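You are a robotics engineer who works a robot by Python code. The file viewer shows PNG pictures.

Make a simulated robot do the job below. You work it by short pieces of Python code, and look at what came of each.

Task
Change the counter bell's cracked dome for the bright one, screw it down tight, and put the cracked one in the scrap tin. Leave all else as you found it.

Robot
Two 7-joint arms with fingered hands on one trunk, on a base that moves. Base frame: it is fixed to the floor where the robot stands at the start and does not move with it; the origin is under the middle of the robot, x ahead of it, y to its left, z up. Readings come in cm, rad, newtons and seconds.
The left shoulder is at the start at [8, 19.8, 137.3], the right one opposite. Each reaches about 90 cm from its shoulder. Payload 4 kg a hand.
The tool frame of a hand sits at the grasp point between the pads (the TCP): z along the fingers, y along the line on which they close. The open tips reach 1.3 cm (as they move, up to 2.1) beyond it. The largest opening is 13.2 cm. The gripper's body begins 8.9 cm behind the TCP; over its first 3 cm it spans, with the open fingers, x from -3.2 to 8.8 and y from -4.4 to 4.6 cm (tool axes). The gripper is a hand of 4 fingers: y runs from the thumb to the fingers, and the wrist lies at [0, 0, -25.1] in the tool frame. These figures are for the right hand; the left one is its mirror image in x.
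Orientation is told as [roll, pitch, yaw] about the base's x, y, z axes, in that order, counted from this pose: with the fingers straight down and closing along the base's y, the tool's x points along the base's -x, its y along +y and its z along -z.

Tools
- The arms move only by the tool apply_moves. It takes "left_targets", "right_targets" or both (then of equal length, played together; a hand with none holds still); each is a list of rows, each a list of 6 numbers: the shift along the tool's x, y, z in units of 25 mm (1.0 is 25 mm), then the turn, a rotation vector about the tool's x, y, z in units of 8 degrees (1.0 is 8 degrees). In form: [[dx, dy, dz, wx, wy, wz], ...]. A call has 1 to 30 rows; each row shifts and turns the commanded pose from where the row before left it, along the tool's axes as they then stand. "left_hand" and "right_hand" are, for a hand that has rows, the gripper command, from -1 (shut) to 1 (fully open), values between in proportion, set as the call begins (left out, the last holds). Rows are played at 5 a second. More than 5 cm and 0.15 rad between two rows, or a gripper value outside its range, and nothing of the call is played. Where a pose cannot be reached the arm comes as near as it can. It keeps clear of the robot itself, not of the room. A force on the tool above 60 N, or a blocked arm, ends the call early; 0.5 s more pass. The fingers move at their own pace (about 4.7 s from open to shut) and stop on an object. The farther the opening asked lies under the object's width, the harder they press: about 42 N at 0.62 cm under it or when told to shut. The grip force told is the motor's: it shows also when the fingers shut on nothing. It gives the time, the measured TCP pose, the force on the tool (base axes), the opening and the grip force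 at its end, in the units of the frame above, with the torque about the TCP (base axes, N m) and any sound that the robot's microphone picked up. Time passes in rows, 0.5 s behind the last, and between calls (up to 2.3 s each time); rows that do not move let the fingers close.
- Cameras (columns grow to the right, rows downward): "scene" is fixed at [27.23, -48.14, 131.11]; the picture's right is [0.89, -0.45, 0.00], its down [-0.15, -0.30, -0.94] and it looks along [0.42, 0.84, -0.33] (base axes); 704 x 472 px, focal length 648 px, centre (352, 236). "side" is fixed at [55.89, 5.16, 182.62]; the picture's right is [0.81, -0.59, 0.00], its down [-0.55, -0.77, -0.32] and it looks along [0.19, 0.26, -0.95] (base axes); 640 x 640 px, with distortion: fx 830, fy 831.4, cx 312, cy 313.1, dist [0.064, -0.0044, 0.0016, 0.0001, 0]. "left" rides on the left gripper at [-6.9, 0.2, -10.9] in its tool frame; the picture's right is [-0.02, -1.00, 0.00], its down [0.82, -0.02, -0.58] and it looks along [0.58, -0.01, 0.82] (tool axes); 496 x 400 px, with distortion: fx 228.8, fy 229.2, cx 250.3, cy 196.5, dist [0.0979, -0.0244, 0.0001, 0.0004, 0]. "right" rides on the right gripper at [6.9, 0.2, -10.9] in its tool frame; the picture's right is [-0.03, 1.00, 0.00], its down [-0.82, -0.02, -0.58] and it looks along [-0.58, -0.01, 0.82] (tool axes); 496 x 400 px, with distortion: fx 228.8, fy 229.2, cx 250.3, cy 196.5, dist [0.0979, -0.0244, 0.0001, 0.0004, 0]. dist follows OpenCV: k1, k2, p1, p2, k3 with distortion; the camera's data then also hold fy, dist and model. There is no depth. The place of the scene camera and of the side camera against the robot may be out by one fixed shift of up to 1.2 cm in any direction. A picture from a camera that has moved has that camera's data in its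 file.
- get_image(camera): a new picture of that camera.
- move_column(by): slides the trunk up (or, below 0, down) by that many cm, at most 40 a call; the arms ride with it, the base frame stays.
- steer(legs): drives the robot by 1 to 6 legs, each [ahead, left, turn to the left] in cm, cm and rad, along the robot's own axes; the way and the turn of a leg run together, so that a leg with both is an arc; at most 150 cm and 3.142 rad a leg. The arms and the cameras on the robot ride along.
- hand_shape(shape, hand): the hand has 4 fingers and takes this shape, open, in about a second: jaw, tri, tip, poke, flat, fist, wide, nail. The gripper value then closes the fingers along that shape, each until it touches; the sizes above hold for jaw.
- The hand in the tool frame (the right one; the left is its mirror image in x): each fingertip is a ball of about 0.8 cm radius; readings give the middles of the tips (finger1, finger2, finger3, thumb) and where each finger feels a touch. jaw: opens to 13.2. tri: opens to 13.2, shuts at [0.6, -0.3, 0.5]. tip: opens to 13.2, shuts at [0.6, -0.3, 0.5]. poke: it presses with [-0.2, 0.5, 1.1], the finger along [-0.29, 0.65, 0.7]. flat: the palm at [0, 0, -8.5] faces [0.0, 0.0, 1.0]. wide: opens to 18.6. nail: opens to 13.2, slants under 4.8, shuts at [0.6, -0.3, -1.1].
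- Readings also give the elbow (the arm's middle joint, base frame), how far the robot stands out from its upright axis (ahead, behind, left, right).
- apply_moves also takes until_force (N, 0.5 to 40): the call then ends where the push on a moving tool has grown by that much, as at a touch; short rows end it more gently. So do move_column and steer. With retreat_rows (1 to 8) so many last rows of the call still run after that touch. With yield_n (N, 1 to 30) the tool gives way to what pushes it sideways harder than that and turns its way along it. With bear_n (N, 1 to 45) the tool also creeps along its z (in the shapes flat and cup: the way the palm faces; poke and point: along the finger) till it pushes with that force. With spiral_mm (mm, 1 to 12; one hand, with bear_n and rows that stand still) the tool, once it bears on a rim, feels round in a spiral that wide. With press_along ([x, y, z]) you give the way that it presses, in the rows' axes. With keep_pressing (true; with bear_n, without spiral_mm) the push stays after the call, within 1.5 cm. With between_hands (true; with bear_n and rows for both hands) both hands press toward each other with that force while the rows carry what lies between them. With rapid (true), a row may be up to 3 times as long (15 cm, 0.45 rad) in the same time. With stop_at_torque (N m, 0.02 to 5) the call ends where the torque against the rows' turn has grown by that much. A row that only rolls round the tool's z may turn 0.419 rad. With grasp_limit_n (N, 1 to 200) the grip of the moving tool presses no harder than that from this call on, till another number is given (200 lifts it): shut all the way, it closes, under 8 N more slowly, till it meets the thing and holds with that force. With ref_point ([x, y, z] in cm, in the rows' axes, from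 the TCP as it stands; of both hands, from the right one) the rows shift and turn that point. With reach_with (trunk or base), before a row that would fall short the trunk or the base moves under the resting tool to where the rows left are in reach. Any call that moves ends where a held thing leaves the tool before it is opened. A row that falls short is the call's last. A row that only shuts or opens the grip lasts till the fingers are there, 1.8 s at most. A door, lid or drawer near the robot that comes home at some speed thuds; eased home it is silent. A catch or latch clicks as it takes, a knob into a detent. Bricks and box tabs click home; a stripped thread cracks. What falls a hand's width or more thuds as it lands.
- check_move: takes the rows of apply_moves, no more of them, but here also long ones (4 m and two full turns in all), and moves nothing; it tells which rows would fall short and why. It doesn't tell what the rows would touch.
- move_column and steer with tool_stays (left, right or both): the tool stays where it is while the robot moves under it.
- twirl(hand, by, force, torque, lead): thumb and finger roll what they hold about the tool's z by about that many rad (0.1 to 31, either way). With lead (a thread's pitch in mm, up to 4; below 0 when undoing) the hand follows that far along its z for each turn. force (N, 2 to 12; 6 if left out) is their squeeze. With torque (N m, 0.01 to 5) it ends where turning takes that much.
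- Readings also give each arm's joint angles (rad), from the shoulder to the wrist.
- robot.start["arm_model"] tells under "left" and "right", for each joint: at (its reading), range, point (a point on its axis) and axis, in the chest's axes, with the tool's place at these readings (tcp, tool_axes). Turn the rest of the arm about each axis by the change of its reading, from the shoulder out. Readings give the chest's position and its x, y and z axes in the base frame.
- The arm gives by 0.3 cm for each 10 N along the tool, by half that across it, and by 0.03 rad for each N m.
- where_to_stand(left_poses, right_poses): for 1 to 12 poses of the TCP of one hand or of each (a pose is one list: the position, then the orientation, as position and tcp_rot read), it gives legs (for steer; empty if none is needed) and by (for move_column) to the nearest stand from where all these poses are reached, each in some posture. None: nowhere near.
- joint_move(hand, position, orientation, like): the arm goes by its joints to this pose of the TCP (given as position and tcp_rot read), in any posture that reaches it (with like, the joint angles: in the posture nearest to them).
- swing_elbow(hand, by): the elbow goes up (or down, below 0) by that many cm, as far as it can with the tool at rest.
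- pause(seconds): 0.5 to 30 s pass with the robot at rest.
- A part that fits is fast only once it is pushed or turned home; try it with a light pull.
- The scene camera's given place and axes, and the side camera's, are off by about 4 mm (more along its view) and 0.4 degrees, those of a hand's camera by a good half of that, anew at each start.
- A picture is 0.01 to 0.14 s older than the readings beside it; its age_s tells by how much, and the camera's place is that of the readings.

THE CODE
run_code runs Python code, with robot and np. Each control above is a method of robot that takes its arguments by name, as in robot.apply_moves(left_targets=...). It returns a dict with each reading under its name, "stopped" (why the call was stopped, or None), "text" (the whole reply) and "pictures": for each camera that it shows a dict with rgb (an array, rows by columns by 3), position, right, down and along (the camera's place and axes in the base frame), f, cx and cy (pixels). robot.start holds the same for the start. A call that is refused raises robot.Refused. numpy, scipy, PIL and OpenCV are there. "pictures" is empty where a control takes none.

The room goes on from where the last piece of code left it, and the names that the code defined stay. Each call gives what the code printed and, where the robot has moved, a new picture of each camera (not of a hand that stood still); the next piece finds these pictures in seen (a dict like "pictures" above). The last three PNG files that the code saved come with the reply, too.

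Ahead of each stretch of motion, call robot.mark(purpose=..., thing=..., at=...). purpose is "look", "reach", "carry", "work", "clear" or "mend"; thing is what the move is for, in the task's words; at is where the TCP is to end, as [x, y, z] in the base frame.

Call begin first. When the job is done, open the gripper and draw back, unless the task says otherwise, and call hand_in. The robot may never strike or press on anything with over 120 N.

Request:
begin()

```text
The code runs in /workdir/runs/start0.
time_s: 0.0
left_position: [38.37, 36.54, 103.1]
left_tcp_rot: [0.0, 0.0, 0.0]
left_ft_force: [0.0, 0.0, -0.6]
left_wrist_torque: [-0.01, -0.02, -0.02]
left_opening: 13.18
left_grasp_force: 0.0
left_shape: jaw
left_fingertips: [[-1.85, 7.33, 0.49], [1.81, 7.37, 0.52], [1.86, -7.45, 0.53], [-1.81, -7.47, 0.58]]
left_joint angles: [0.503, -0.668, 1.66, 1.037, 1.185, -2.742, 2.253]
left_elbow: [12.67, 22.5, 118.11]
right_position: [31.7, 2.9, 103.67]
right_tcp_rot: [0.002, -0.002, -0.001]
right_ft_force: [-0.8, 0.0, -0.3]
right_wrist_torque: [0.0, -0.02, 0.03]
right_opening: 13.18
right_grasp_force: 0.0
right_shape: jaw
right_fingertips: [[1.81, 7.44, 0.53], [-1.83, 7.46, 0.52], [-1.85, -7.52, 0.54], [1.79, -7.51, 0.57]]
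right_joint angles: [-0.763, -0.75, 1.66, 1.154, 1.847, 2.861, 1.04]
right_elbow: [11.05, -17.32, 117.68]
trunk travel left (down, up): [-78.3, 5.7]
robot x, y, heading: [-0.13, -0.27, -0.003]
stands out: [47.9, 27.5, 44.8, 36.1]
chest position: [0.24, 0.03, 137.33]
chest axes: [[1.0, 0.0, -0.0011], [0.0, 1.0, -0.0007], [0.0011, 0.0007, 1.0]]
at 0 s; pictures: scene, right, left, side
```

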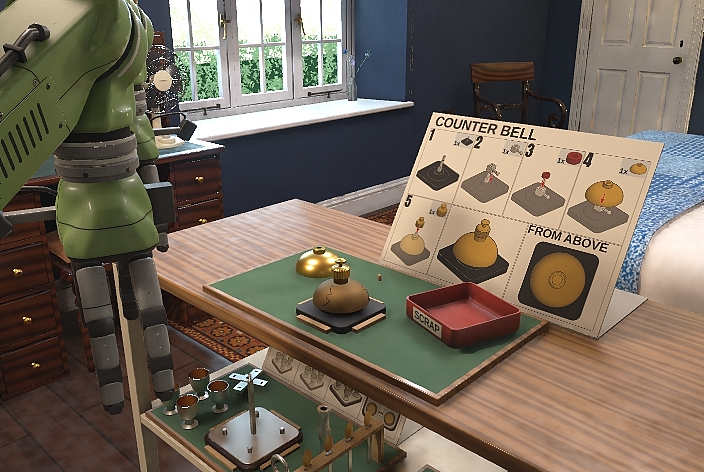

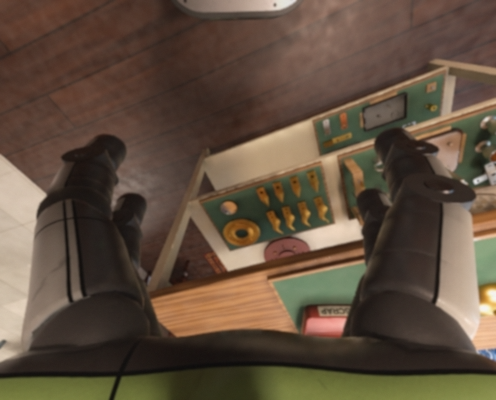

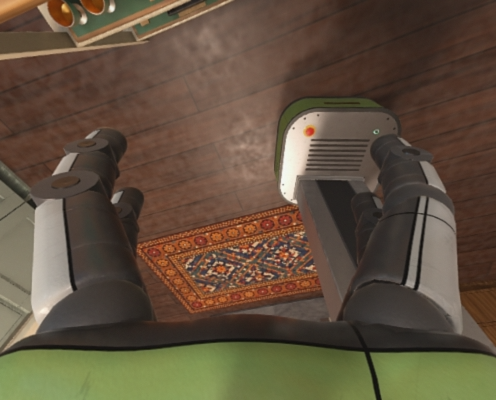

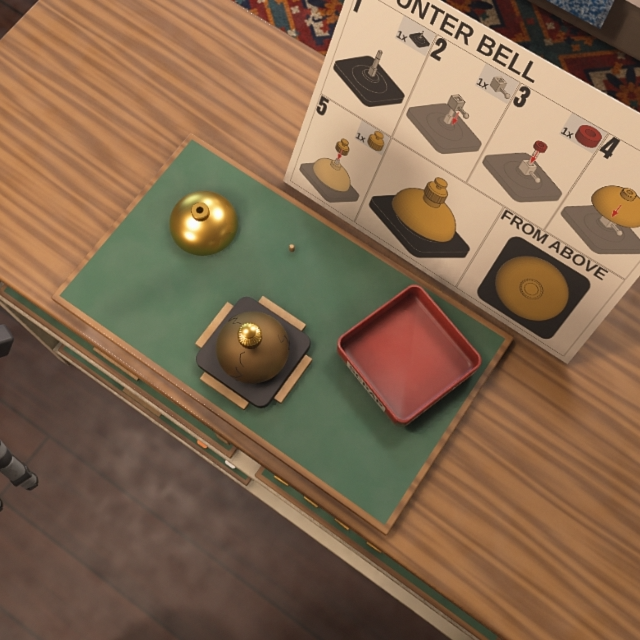

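```python
from PIL import Image
import cv2
P=robot.start['pictures']
for k,v in P.items():
    print(k,{a:(b if a!='rgb' else b.shape) for a,b in v.items()})
def crop(pic,box,s,name):
    im=Image.fromarray(pic['rgb'] if isinstance(pic,dict) else pic).crop(box)
    im=im.resize((int(im.width*s),int(im.height*s)),Image.BICUBIC); im.save(name)
crop(P['scene'],(370,100,680,340),4,'a.png')
crop(P['scene'],(270,225,420,345),8,'b.png')
crop(P['side'],(280,0,640,360),3.5,'c.png')
print(robot.start.keys())
print(robot.start['arm_model'])
```

```text
scene {'position': array([ 27.23, -48.14, 131.11]), 'right': array([ 0.8937, -0.4487,  0.    ]), 'down': array([-0.1494, -0.2975, -0.943 ]), 'along': array([ 0.4231,  0.8427, -0.3329]), 'f': 648.4, 'cx': 352.0, 'cy': 236.0, 'age_s': 0.108, 'rgb': (472, 704, 3)}
right {'position': array([ 24.75,   3.01, 114.57]), 'right': array([2.480e-02, 9.997e-01, 6.000e-04]), 'down': array([ 0.8151, -0.0205,  0.5789]), 'along': array([ 0.5788, -0.0138, -0.8154]), 'f': 228.8, 'cx': 250.3, 'cy': 196.5, 'fy': 229.2, 'dist': array([ 0.0979, -0.0244,  0.0001,  0.0004,  0.    ]), 'model': 'radial', 'age_s': 0.04, 'rgb': (400, 496, 3)}
left {'position': array([ 45.25,  36.63, 113.89]), 'right': array([ 0.0259, -0.9997, -0.002 ]), 'down': array([-0.8161, -0.0223,  0.5775]), 'along': array([-0.5774, -0.0133, -0.8164]), 'f': 228.8, 'cx': 250.3, 'cy': 196.5, 'fy': 229.2, 'dist': array([ 0.0979, -0.0244,  0.0001,  0.0004,  0.    ]), 'model': 'radial', 'age_s': 0.044, 'rgb': (400, 496, 3)}
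side {'position': array([ 55.89,   5.16, 182.62]), 'right': array([ 0.8107, -0.5855,  0.    ]), 'down': array([-0.5542, -0.7675, -0.3222]), 'along': array([ 0.1886,  0.2612, -0.9467]), 'f': 830.0, 'cx': 312.0, 'cy': 313.1, 'fy': 831.4, 'dist': array([ 0.064 , -0.0044,  0.0016,  0.0001,  0.    ]), 'model': 'radial', 'age_s': 0.104, 'rgb': (640, 640, 3)}
dict_keys(['stopped', 'text', 'time_s', 'left_position', 'left_tcp_rot', 'left_ft_force', 'left_wrist_torque', 'left_opening', 'left_grasp_force', 'left_shape', 'left_fingertips', 'left_joint angles', 'left_elbow', 'right_position', 'right_tcp_rot', 'right_ft_force', 'right_wrist_torque', 'right_opening', 'right_grasp_force', 'right_shape', 'right_fingertips', 'right_joint angles', 'right_elbow', 'trunk travel left (down, up)', 'robot x, y, heading', 'stands out', 'chest position', 'chest axes', 'pictures', 'arm_model'])
{'left': {'at': [0.50248, -0.66898, 1.65998, 1.03742, 1.18455, -2.74156, 2.2527], 'range': [[-1.8675, 1.8675], [-1.15192, 2.16421], [-0.45379, 1.65806], [0.03491, 2.56563], [-2.86234, 2.86234], [-2.86234, 2.86234], [-3.00197, 3.00197]], 'point': [[7.84, 19.65, 10.04], [7.85, 19.66, 0.04], [-1.26, 14.65, -13.15], [12.79, 22.37, -19.32], [21.86, 27.35, -18.22], [38.16, 36.31, -9.03], [38.17, 36.33, -16.03]], 'axis': [[-0.0011, -0.0007, 1.0], [0.4816, -0.8764, -0.0001], [0.4816, -0.8764, -0.0001], [0.4816, -0.8764, -0.0001], [-0.7858, -0.4317, -0.4429], [-0.5473, -0.6729, 0.4976], [-0.0019, -0.0022, 1.0]], 'slides': [False, False, False, False, False, False, False], 'tcp': [38.21, 36.37, -34.17], 'tool_axes': [[-1.0, 0.0008, -0.0019], [0.0008, 1.0, 0.0022], [0.0019, 0.0022, -1.0]]}, 'right': {'at': [-0.76358, -0.75049, 1.65998, 1.15419, 1.84708, 2.86007, 1.03969], 'range': [[-1.8675, 1.8675], [-1.15192, 2.16421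], [-0.45379, 1.65806], [0.03491, 2.56563], [-2.86234, 2.86234], [-2.86234, 2.86234], [-3.00197, 3.00197]], 'point': [[7.84, -19.86, 10.01], [7.85, -19.85, 0.01], [-0.41, -27.76, -12.29], [10.77, -17.06, -19.74], [18.22, -9.94, -18.28], [31.41, 2.7, -8.44], [31.43, 2.72, -15.44]], 'axis': [[0.0011, 0.0007, -1.0], [0.6915, -0.7224, 0.0002], [0.6915, -0.7224, 0.0002], [0.6915, -0.7224, 0.0002], [0.6359, 0.6088, 0.4743], [0.4404, 0.7482, -0.4962], [0.0036, 0.0032, -1.0]], 'slides': [False, False, False, False, False, False, False], 'tcp': [31.5, 2.78, -33.57], 'tool_axes': [[-1.0, 0.0, -0.0036], [0.0, 1.0, 0.0032], [0.0036, 0.0032, -1.0]]}}
at 0 s; pictures: a.png, b.png, c.png
```

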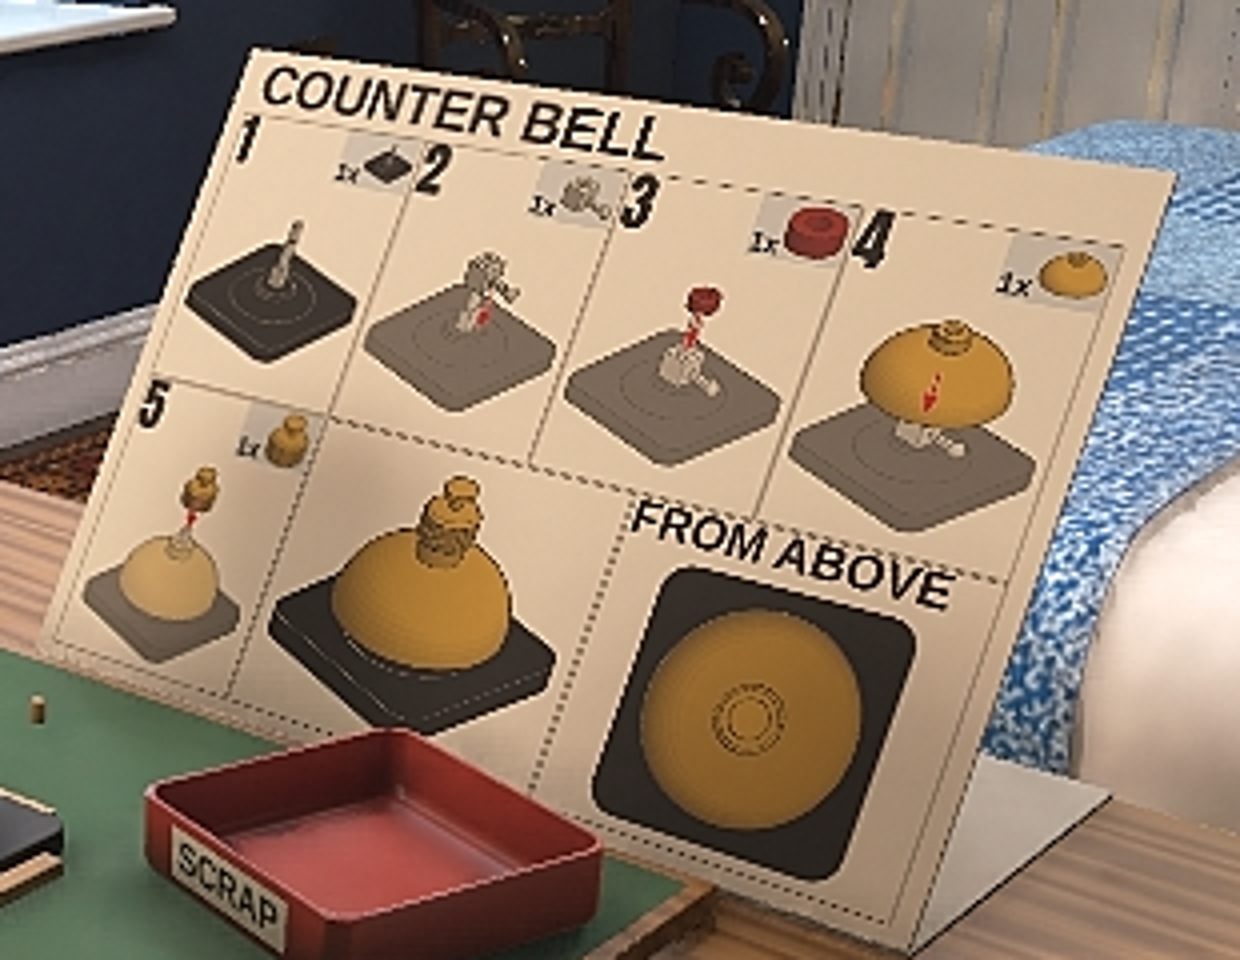

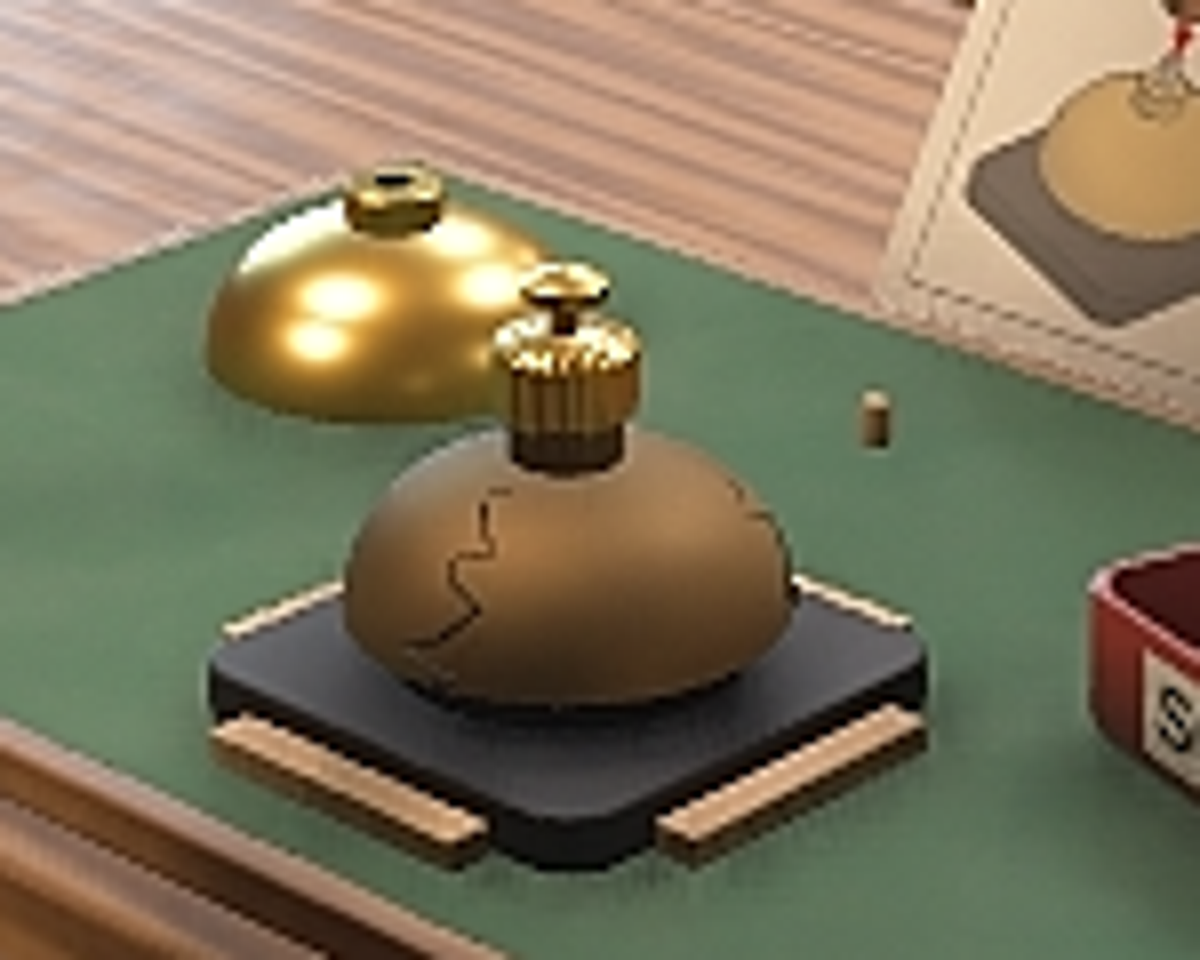

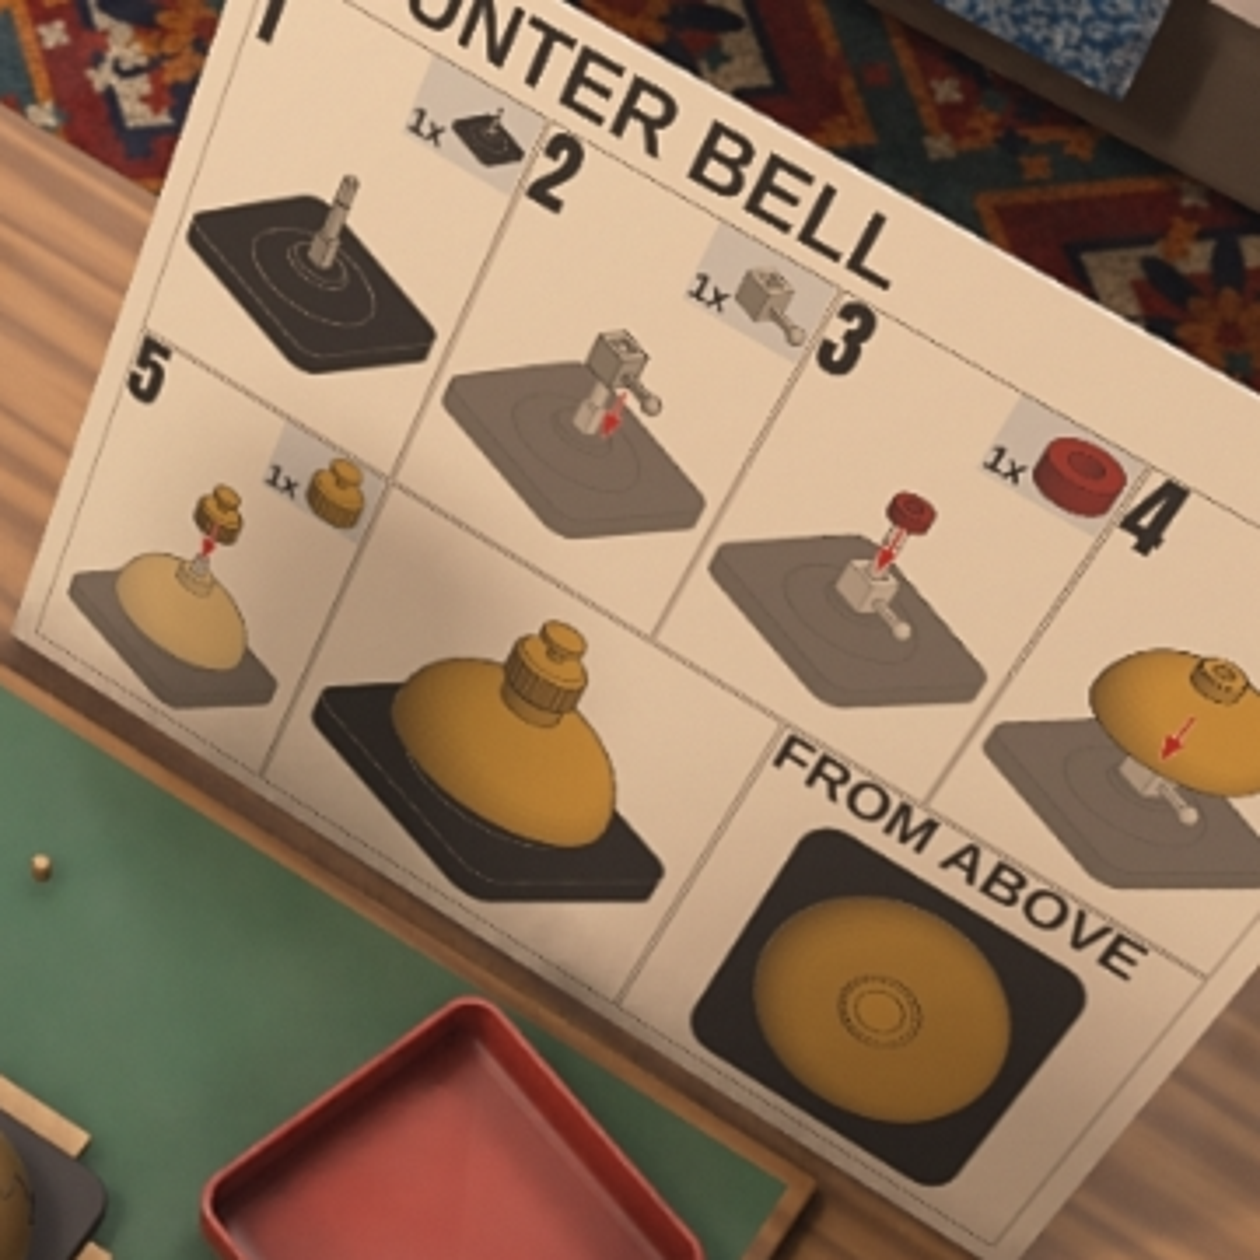

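```python
def avg(cam,n=6):
    ps=[]
    for i in range(n):
        r=robot.get_image(camera=cam)
        ps.append(r['pictures'][cam])
    p=dict(ps[-1]); p['rgb']=np.mean([q['rgb'].astype(float) for q in ps],0).round().astype(np.uint8)
    return p
S0=avg('scene'); T0=avg('side')
def gcrop(pic,box,s,name,step=10,pts=None):
    from PIL import ImageDraw
    im=Image.fromarray(pic['rgb']).crop(box)
    im=im.resize((int(im.width*s),int(im.height*s)),Image.BICUBIC)
    d=ImageDraw.Draw(im)
    for x in range(-(-box[0]//step)*step,box[2],step):
        X=(x-box[0]+.5)*s; d.line([X,0,X,8],fill='white'); d.text((X+2,8),str(x),fill='white')
    for y in range(-(-box[1]//step)*step,box[3],step):
        Y=(y-box[1]+.5)*s; d.line([0,Y,8,Y],fill='white'); d.text((10,Y-5),str(y),fill='white')
    if pts is not None:
        for u,v in pts:
            X=(u-box[0]+.5)*s;Y=(v-box[1]+.5)*s
            d.ellipse([X-1.5,Y-1.5,X+1.5,Y+1.5],fill='cyan')
    im.save(name)
gcrop(T0,(180,280,330,420),8,'a.png')
gcrop(T0,(160,175,310,275),8,'b.png')
gcrop(S0,(280,235,400,345),10,'c.png')
print(robot.get_image(camera='side')['text'])
```

```text
taken
at 0 s; pictures: a.png, b.png, c.png
```

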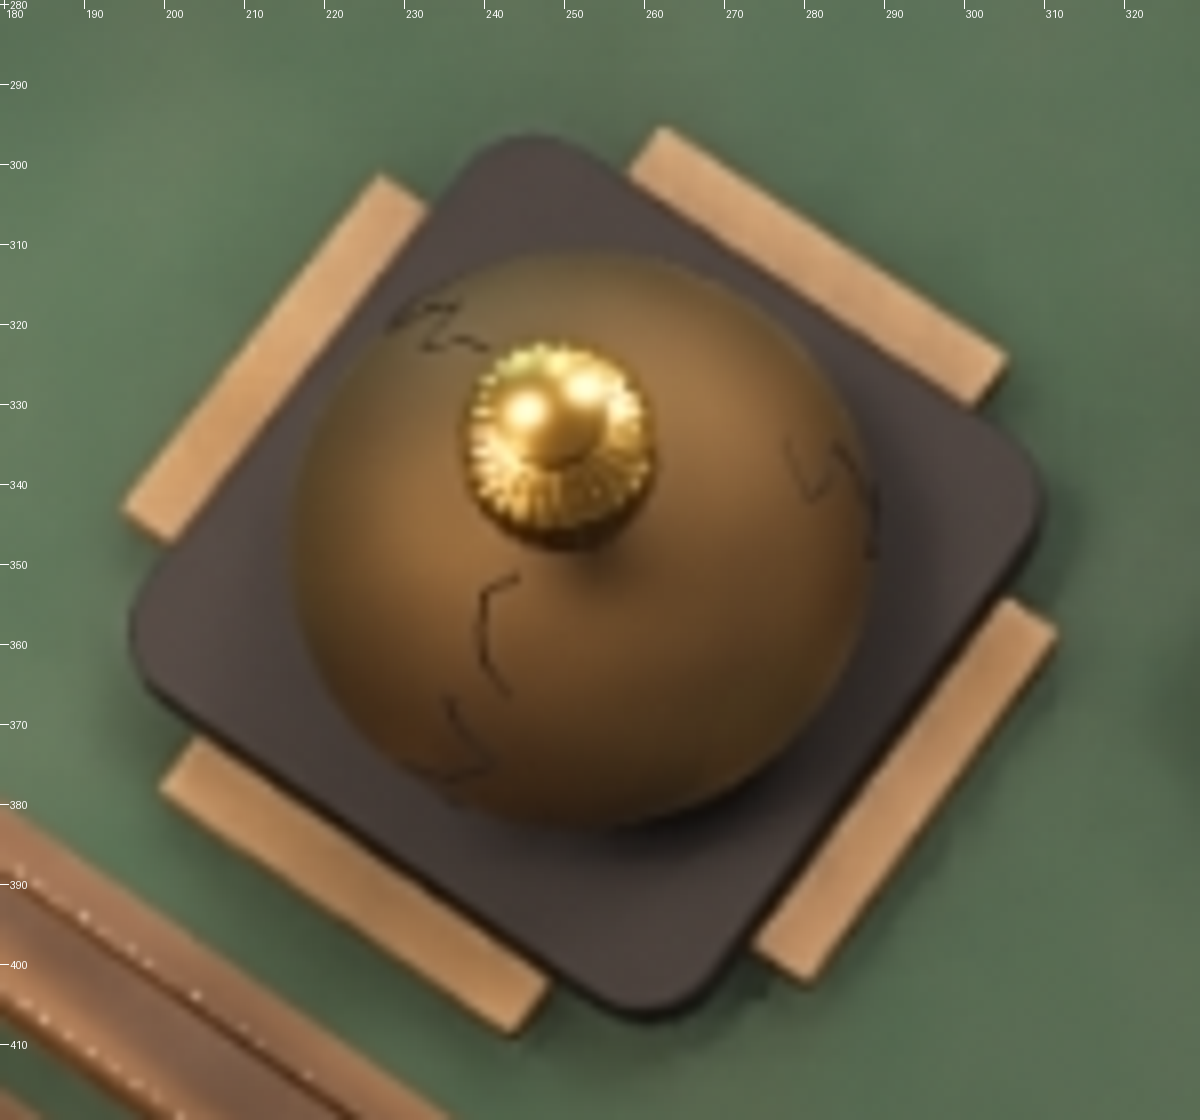

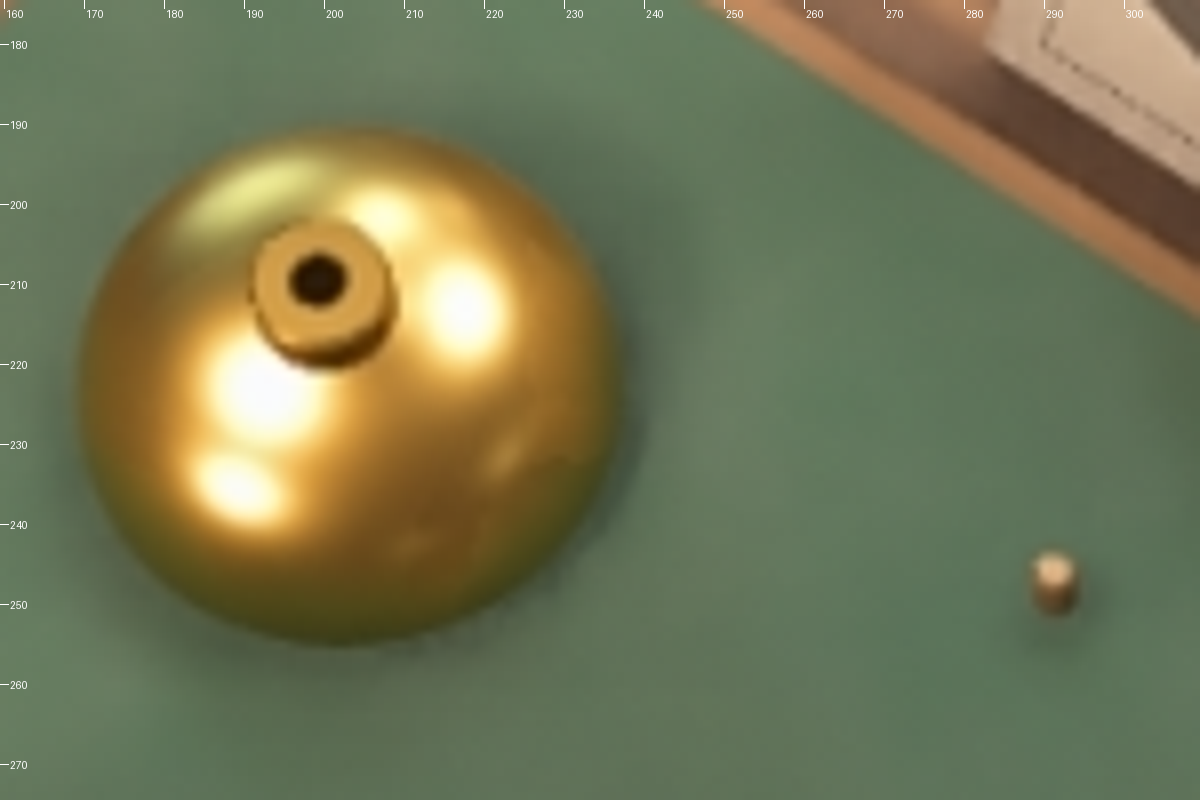

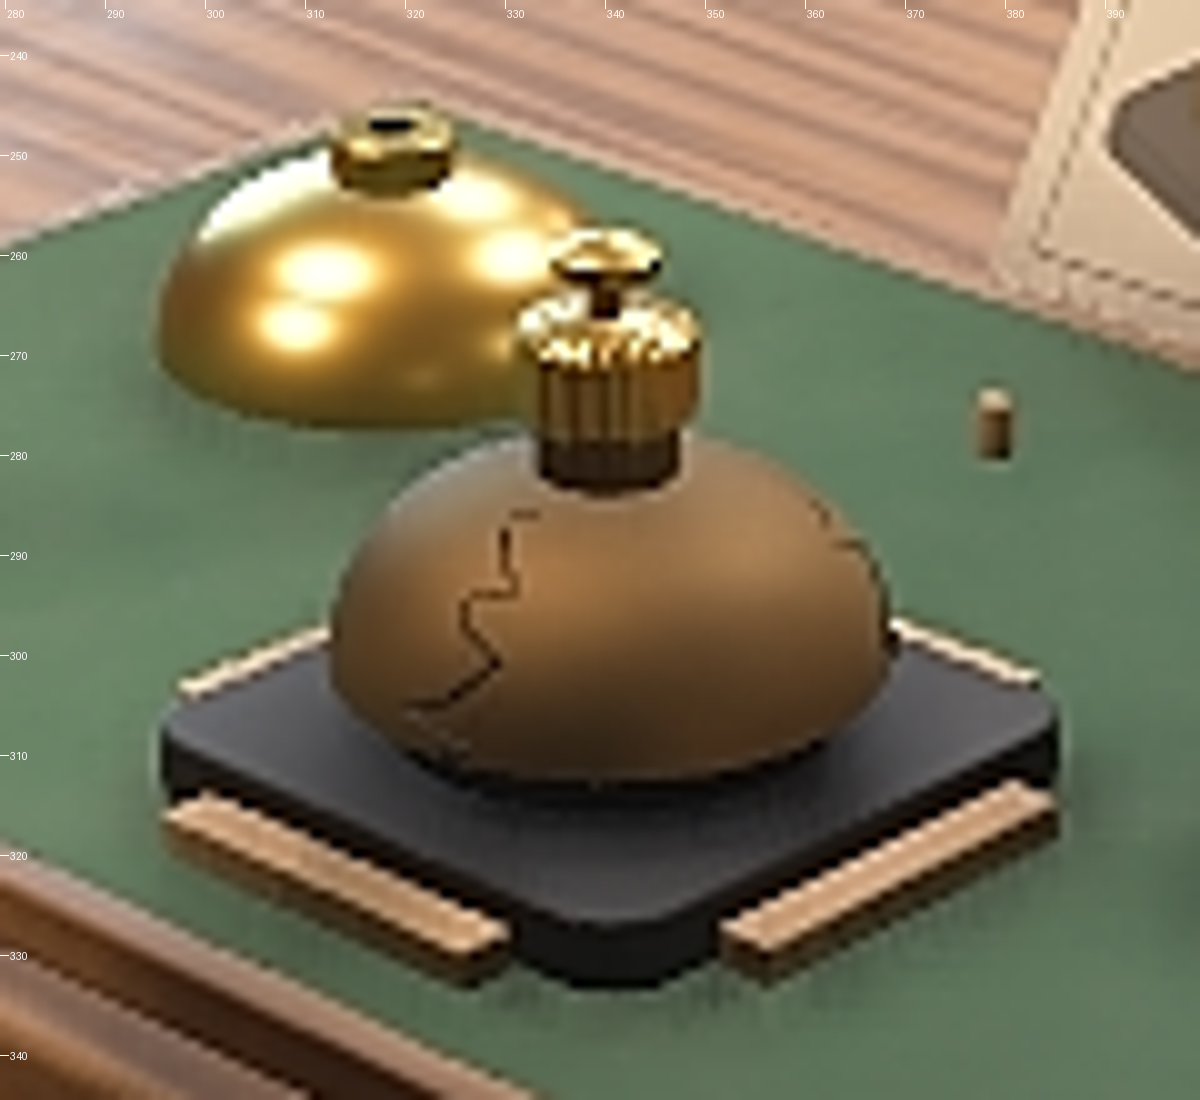

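```python
from scipy.spatial.transform import Rotation as Rot
from scipy.optimize import least_squares
np.set_printoptions(precision=3,suppress=True,linewidth=150)
def KD(p):
    K=np.array([[p['f'],0,p['cx']],[0,p.get('fy',p['f']),p['cy']],[0,0,1.]])
    return K,np.array(p.get('dist',np.zeros(5)),float)
def CR(p): return np.array([p['right'],p['down'],p['along']],float)
def ray(p,uv):
    K,D=KD(p); x=cv2.undistortPoints(np.array([[uv]],float),K,D)[0,0]
    d=CR(p).T@np.array([x[0],x[1],1]); return np.array(p['position'],float),d/np.linalg.norm(d)
def proj(p,X):
    K,D=KD(p); X=np.atleast_2d(X).astype(float); Xc=(X-p['position'])@CR(p).T
    return cv2.projectPoints(Xc,np.zeros(3),np.zeros(3),K,D)[0][:,0]
def tri(*obs):
    A=np.zeros((3,3));b=np.zeros(3);rs=[ray(p,uv) for p,uv in obs]
    for o,d in rs:
        M=np.eye(3)-np.outer(d,d);A+=M;b+=M@o
    X=np.linalg.solve(A,b)
    return X,[round(float(np.linalg.norm(np.cross(X-o,d))),2) for o,d in rs]
def onz(p,uv,z):
    o,d=ray(p,uv); return o+d*(z-o[2])/d[2]
A=lambda x,y:(180+x/8,280+y/8); B=lambda x,y:(160+x/8,175+y/8); C=lambda x,y:(280+x/10,235+y/10)
pairs={'knobtop':(A(551,412),C(606,250)),'hole':(B(318,279),C(392,124)),'pegtop':(B(1053,569),C(994,399)),'pegbot':(B(1056,595),C(994,453)),
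'c1':(A(160,788),C(163,816)),'c2':(A(512,1034),C(464,951)),'c3':(A(551,986),C(510,932)),'c4':(A(752,944),C(719,932)),'c5':(A(806,982),C(765,951)),'c6':(A(1058,631),C(1058,801)),'c7':(A(1008,597),C(1016,782)),'c8':(A(122,511),C(178,688)),'c9':(A(1008,356),C(1040,677)),'c0':(A(199,738),C(208,794))}
for k,(a,b) in pairs.items(): print(k,*tri((T0,a),(S0,b)))
gcrop(T0,(325,270,525,440),6,'a.png')
gcrop(S0,(395,270,555,360),7,'b.png')
gcrop(S0,(60,240,200,430),6,'c.png')
```

```text
knobtop [65.886 31.558 96.095] [0.46, 0.46]
hole [70.273 49.177 91.451] [0.54, 0.54]
pegtop [77.233 39.925 88.439] [0.54, 0.54]
pegbot [77.242 39.904 87.454] [0.55, 0.55]
c1 [59.011 32.589 87.948] [0.41, 0.41]
c2 [61.128 26.528 88.073] [0.41, 0.41]
c3 [61.975 26.788 88.054] [0.42, 0.42]
c4 [64.703 25.61  87.971] [0.41, 0.41]
c5 [64.992 24.69  88.033] [0.43, 0.43]
c6 [70.994 26.824 88.111] [0.47, 0.47]
c7 [70.721 27.665 88.11 ] [0.44, 0.44]
c8 [60.849 36.448 88.   ] [0.44, 0.44]
c9 [72.882 30.721 88.083] [0.47, 0.47]
c0 [59.869 32.881 87.989] [0.43, 0.43]
at 0 s; pictures: a.png, b.png, c.png
```

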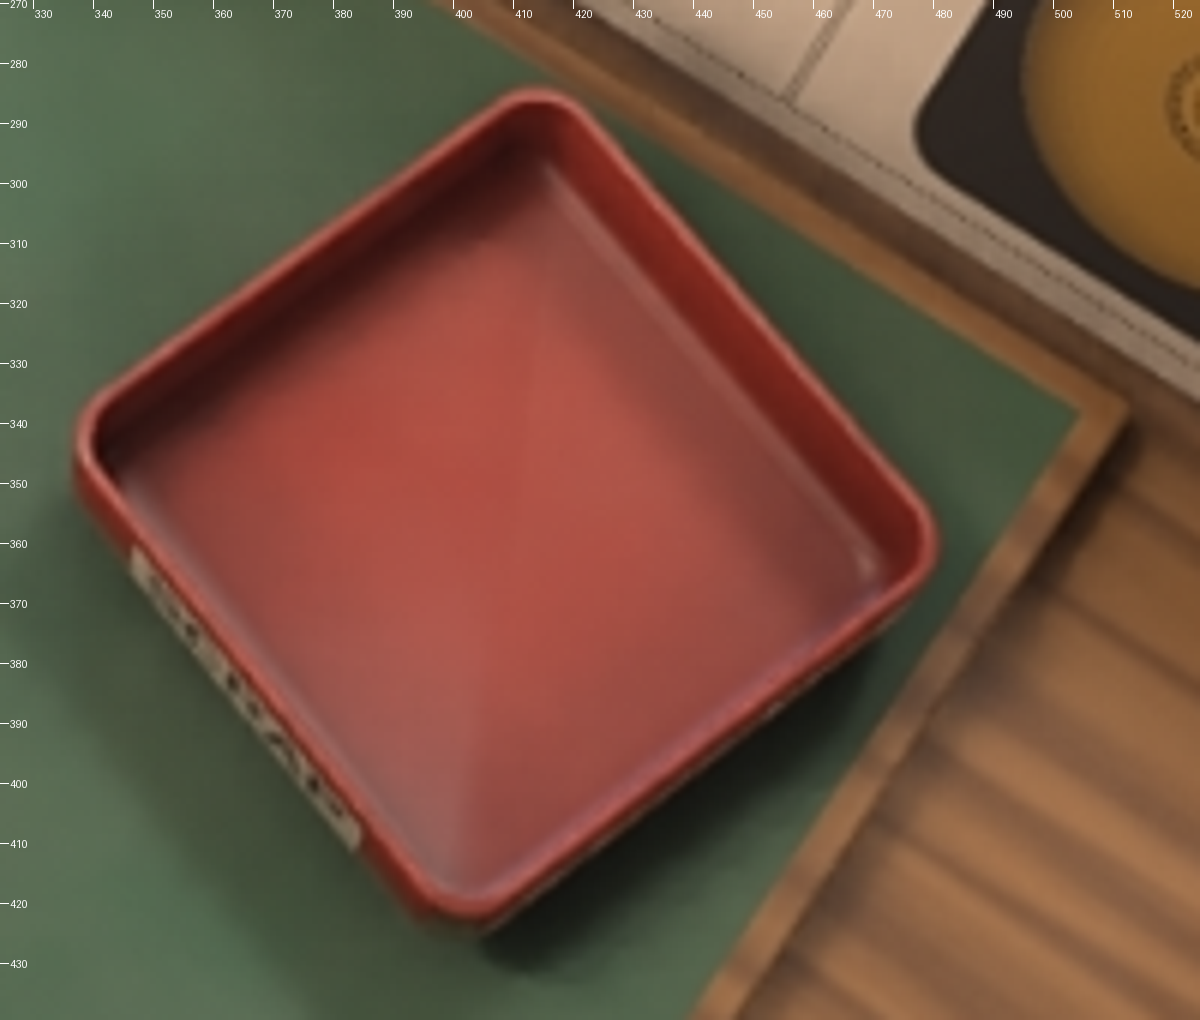

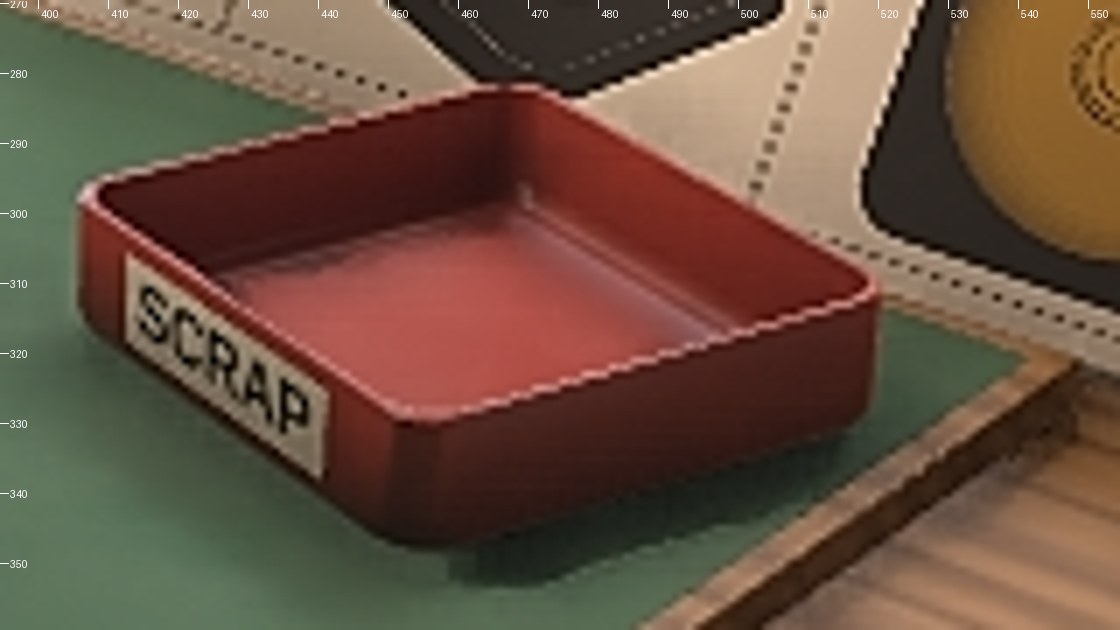

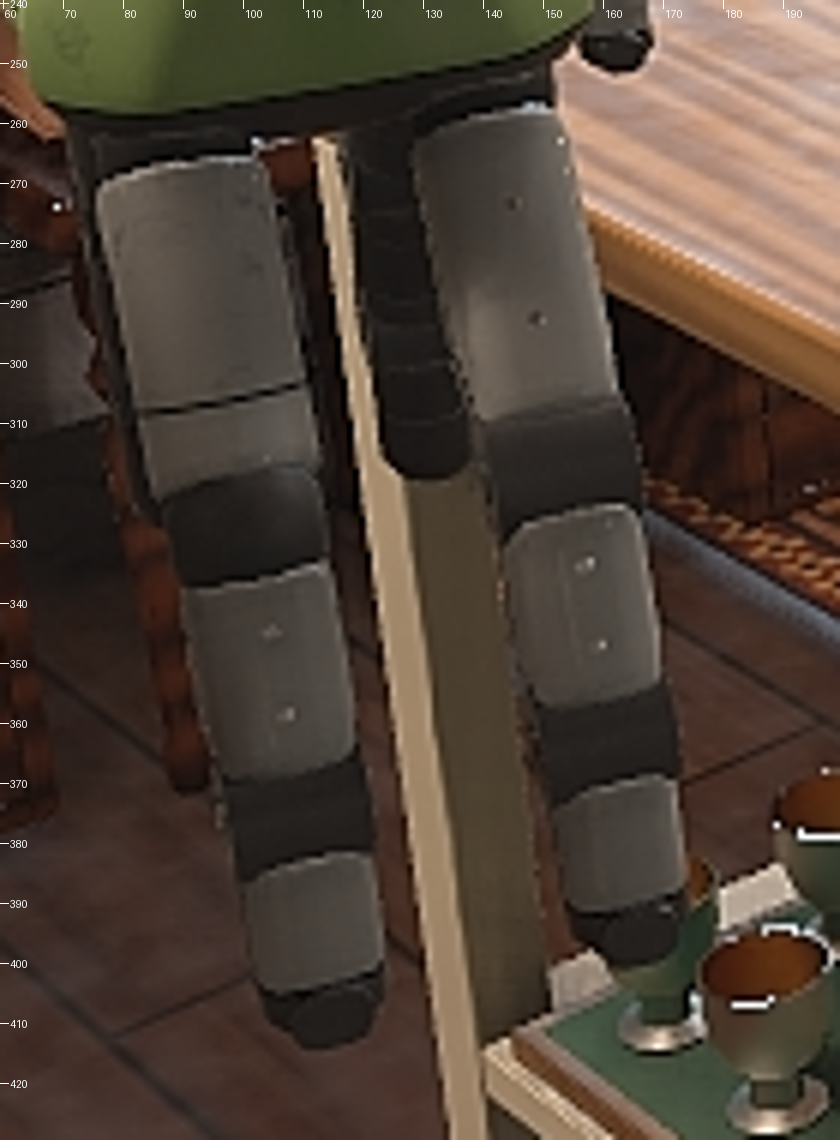

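```python
R0=avg('right',3); L0=avg('left',3)
gcrop(R0,(0,0,496,400),2.5,'a.png',50)
gcrop(L0,(0,0,496,400),2.5,'b.png',50)
gcrop(S0,(0,172,704,472),2,'c.png',50)
A2=lambda x,y:(325+x/6,270+y/6); C2=lambda x,y:(395+x/7,270+y/7)
tin=[tri((T0,A2(*a)),(S0,C2(*b))) for a,b in [((82,437),(85,195)),((540,93),(510,86)),((930,545),(878,288)),((470,908),(415,418))]]
print(tin, np.mean([t[0] for t in tin],0))
print('card', tri((T0,(284,181)),(S0,(379,262))), tri((T0,(567,362)),(S0,(597,338))))
print('tray', tri((T0,(53,296)),(S0,(203,287))), tri((T0,(387,533)),(S0,(437,400))),tri((T0,(513,338)),(S0,(549,322))))
print('edge',onz(T0,(0,280),86.5),onz(T0,(520,640),86.5))
```

```text
[(array([74.166, 26.052, 90.583]), [0.5, 0.5]), (array([85.567, 26.488, 90.725]), [0.59, 0.59]), (array([85.995, 14.879, 90.734]), [0.48, 0.48]), (array([74.542, 14.505, 90.659]), [0.56, 0.56])] [80.068 20.481 90.675]
card (array([81.997, 48.503, 86.878]), [0.61, 0.61]) (array([95.484,  9.215, 86.936]), [0.51, 0.51])
tray (array([50.148, 52.171, 86.673]), [0.52, 0.52]) (array([66.2  ,  6.034, 87.274]), [0.46, 0.46]) (array([91.986, 15.13 , 87.561]), [0.54, 0.54])
edge [46.47  57.636 86.5  ] [ 71.521 -11.04   86.5  ]
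at 0 s; pictures: a.png, b.png, c.png
```

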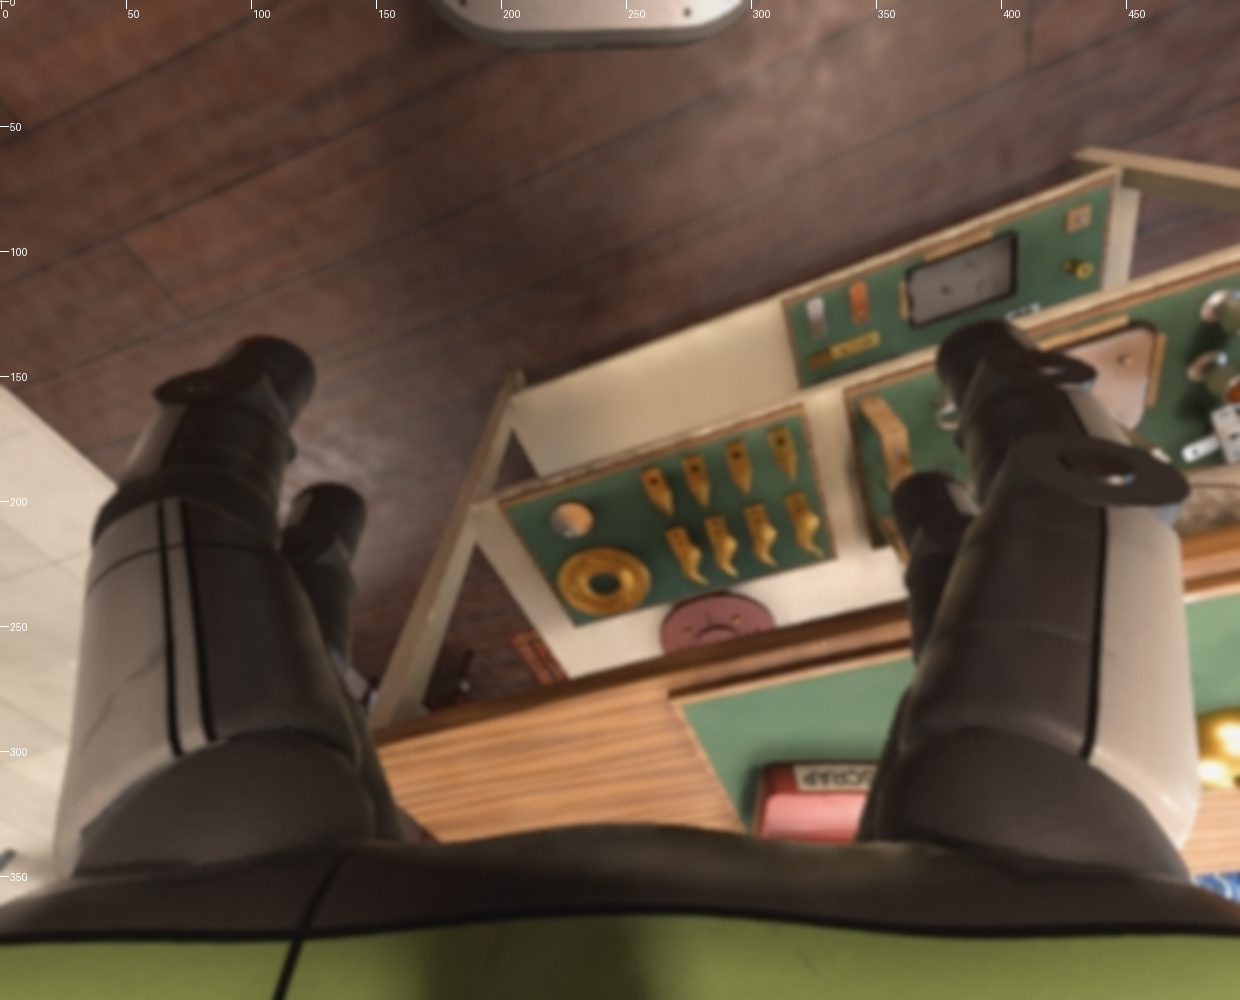

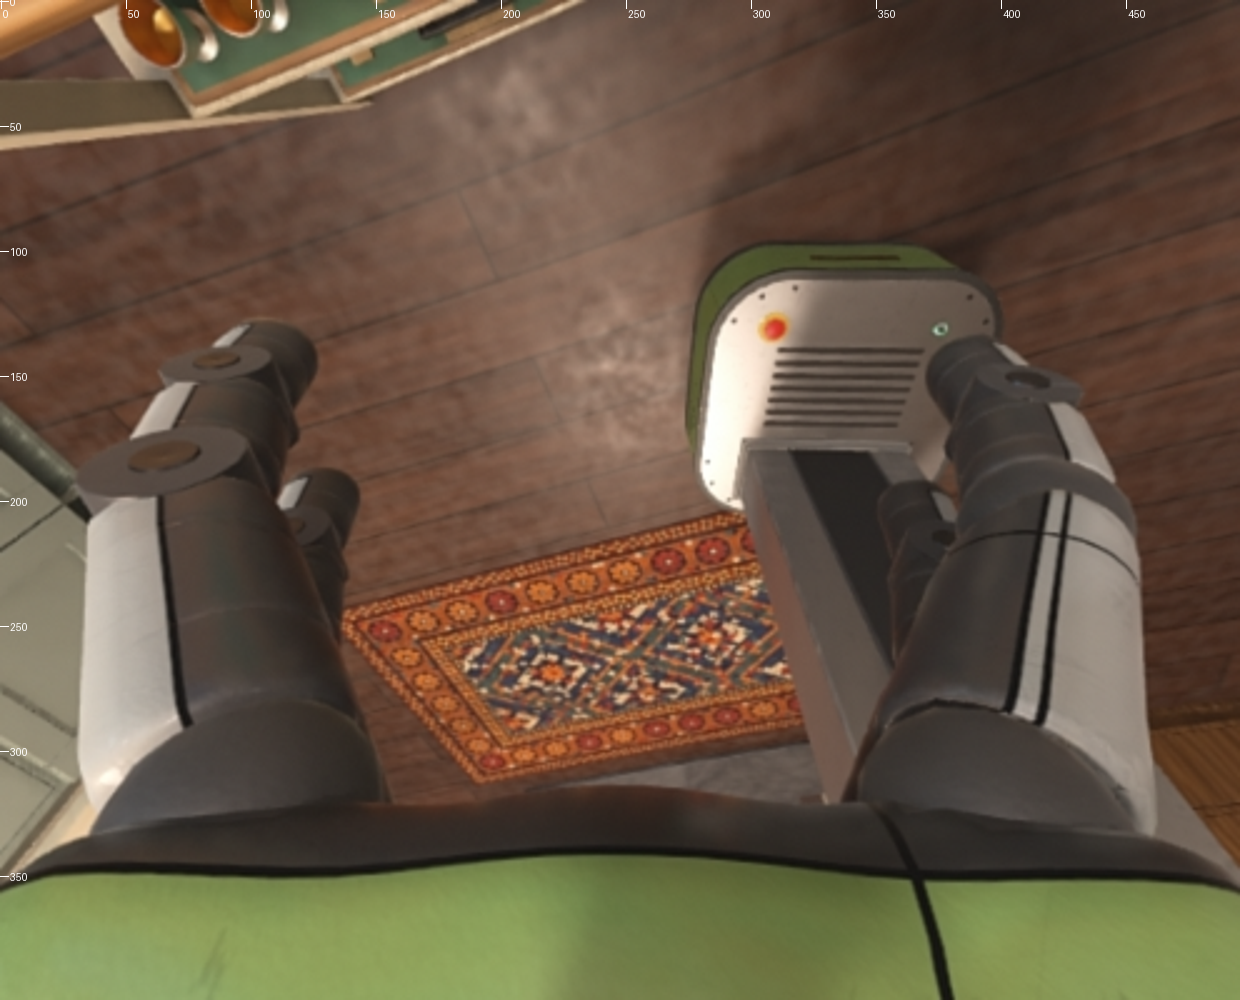

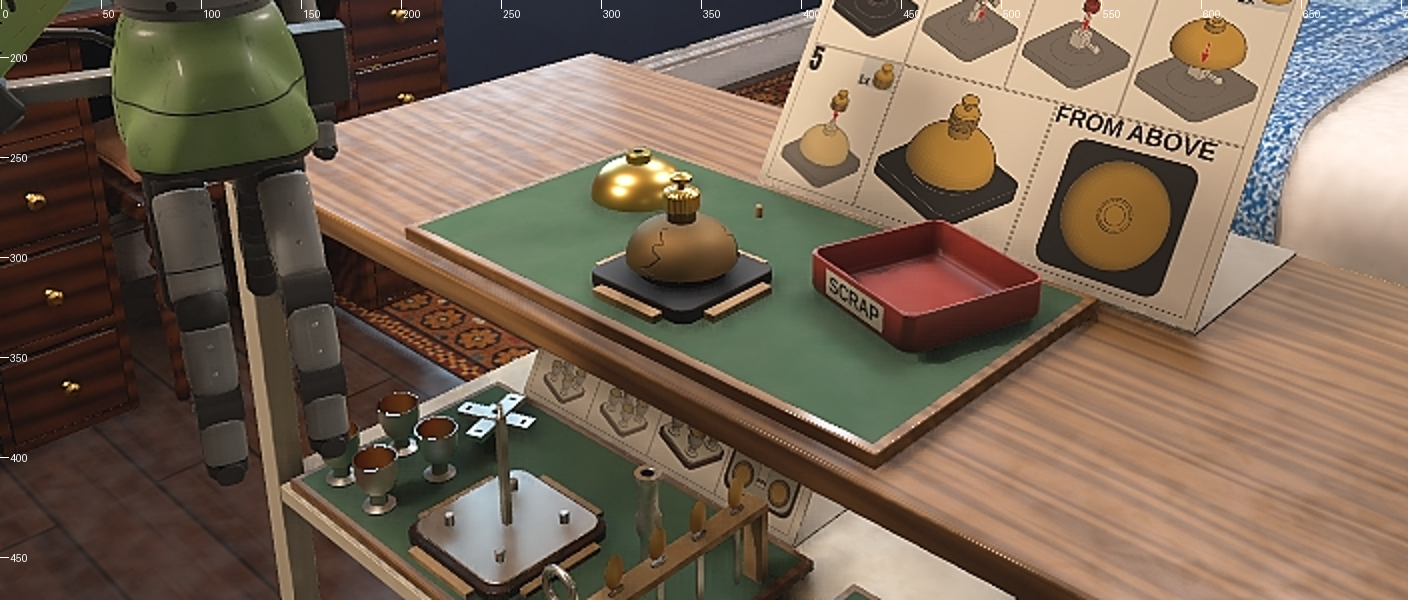

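```python
print('base front',onz(L0,(330,98),3),onz(L0,(276,160),3), 'leg',onz(L0,(148,41),0),onz(R0,(207,149),0),onz(R0,(432,61),0))
R00=np.diag([-1.,1,-1])
def Rof(rpy): return Rot.from_euler('xyz',rpy).as_matrix()@R00
def rpyof(R): return Rot.from_matrix(R@R00.T).as_euler('xyz')
AM=robot.start['arm_model']
def fk(h,q):
    m=AM[h]; R=np.eye(3); t=np.zeros(3); pts=[]
    for i in range(7):
        p=np.array(m['point'][i]); a=np.array(m['axis'][i]); pts.append(R@p+t)
        Ri=Rot.from_rotvec(a/np.linalg.norm(a)*(q[i]-m['at'][i])).as_matrix()
        t=t+R@(p-Ri@p); R=R@Ri
    return R@np.array(m['tcp'])+t, R@np.array(m['tool_axes']).T, np.array(pts)
for h in ('left','right'):
    pts=fk(h,AM[h]['at'])[2]; print(np.linalg.norm(np.diff(pts,axis=0),axis=1))
bell=np.array([65.9,31.55]); bright=np.array([70.3,49.2]); tinc=np.array([80.07,20.5])
H=0.335
for ly,ry in [(H,H),(0,0),(H-0.8,H+0.8)]:
    r=robot.where_to_stand(left_poses=[[*bell,95,0,0,ly],[*bell,103,0,0,ly]],right_poses=[[*bell,91,0,0,ry],[*bell,101,0,0,ry],[*bright,89,0,0,ry],[*tinc,89,0,0,ry],[*tinc,99,0,0,ry]])
    print(r['text'])
    r=robot.where_to_stand(right_poses=[[*bell,95,0,0,ry],[*bell,103,0,0,ry]],left_poses=[[*bell,91,0,0,ly],[*bell,101,0,0,ly],[*bright,89,0,0,ly],[*tinc,89,0,0,ly],[*tinc,99,0,0,ly]])
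    print(r['text'])
```

```text
base front [21.483  0.701  3.   ] [-9.083 21.781  3.   ] leg [39.425 77.559  0.   ] [ 74.572 -21.193   0.   ] [39.42  77.805  0.   ]
[10.    16.795 17.178 10.406 20.747  7.   ]
[10.    16.795 17.175 10.408 20.75   7.   ]
legs: None
by: None
legs: [[22.5, 22.5, 0.0], [0.0, 0.0, -0.262]]
by: 0.0
legs: None
by: None
legs: [[22.5, 22.5, 0.0], [0.0, 0.0, -0.262]]
by: 0.0
legs: None
by: None
legs: [[22.5, 22.5, 0.0], [0.0, 0.0, -0.262]]
by: 0.0
at 0 s; pictures: scene, side
```

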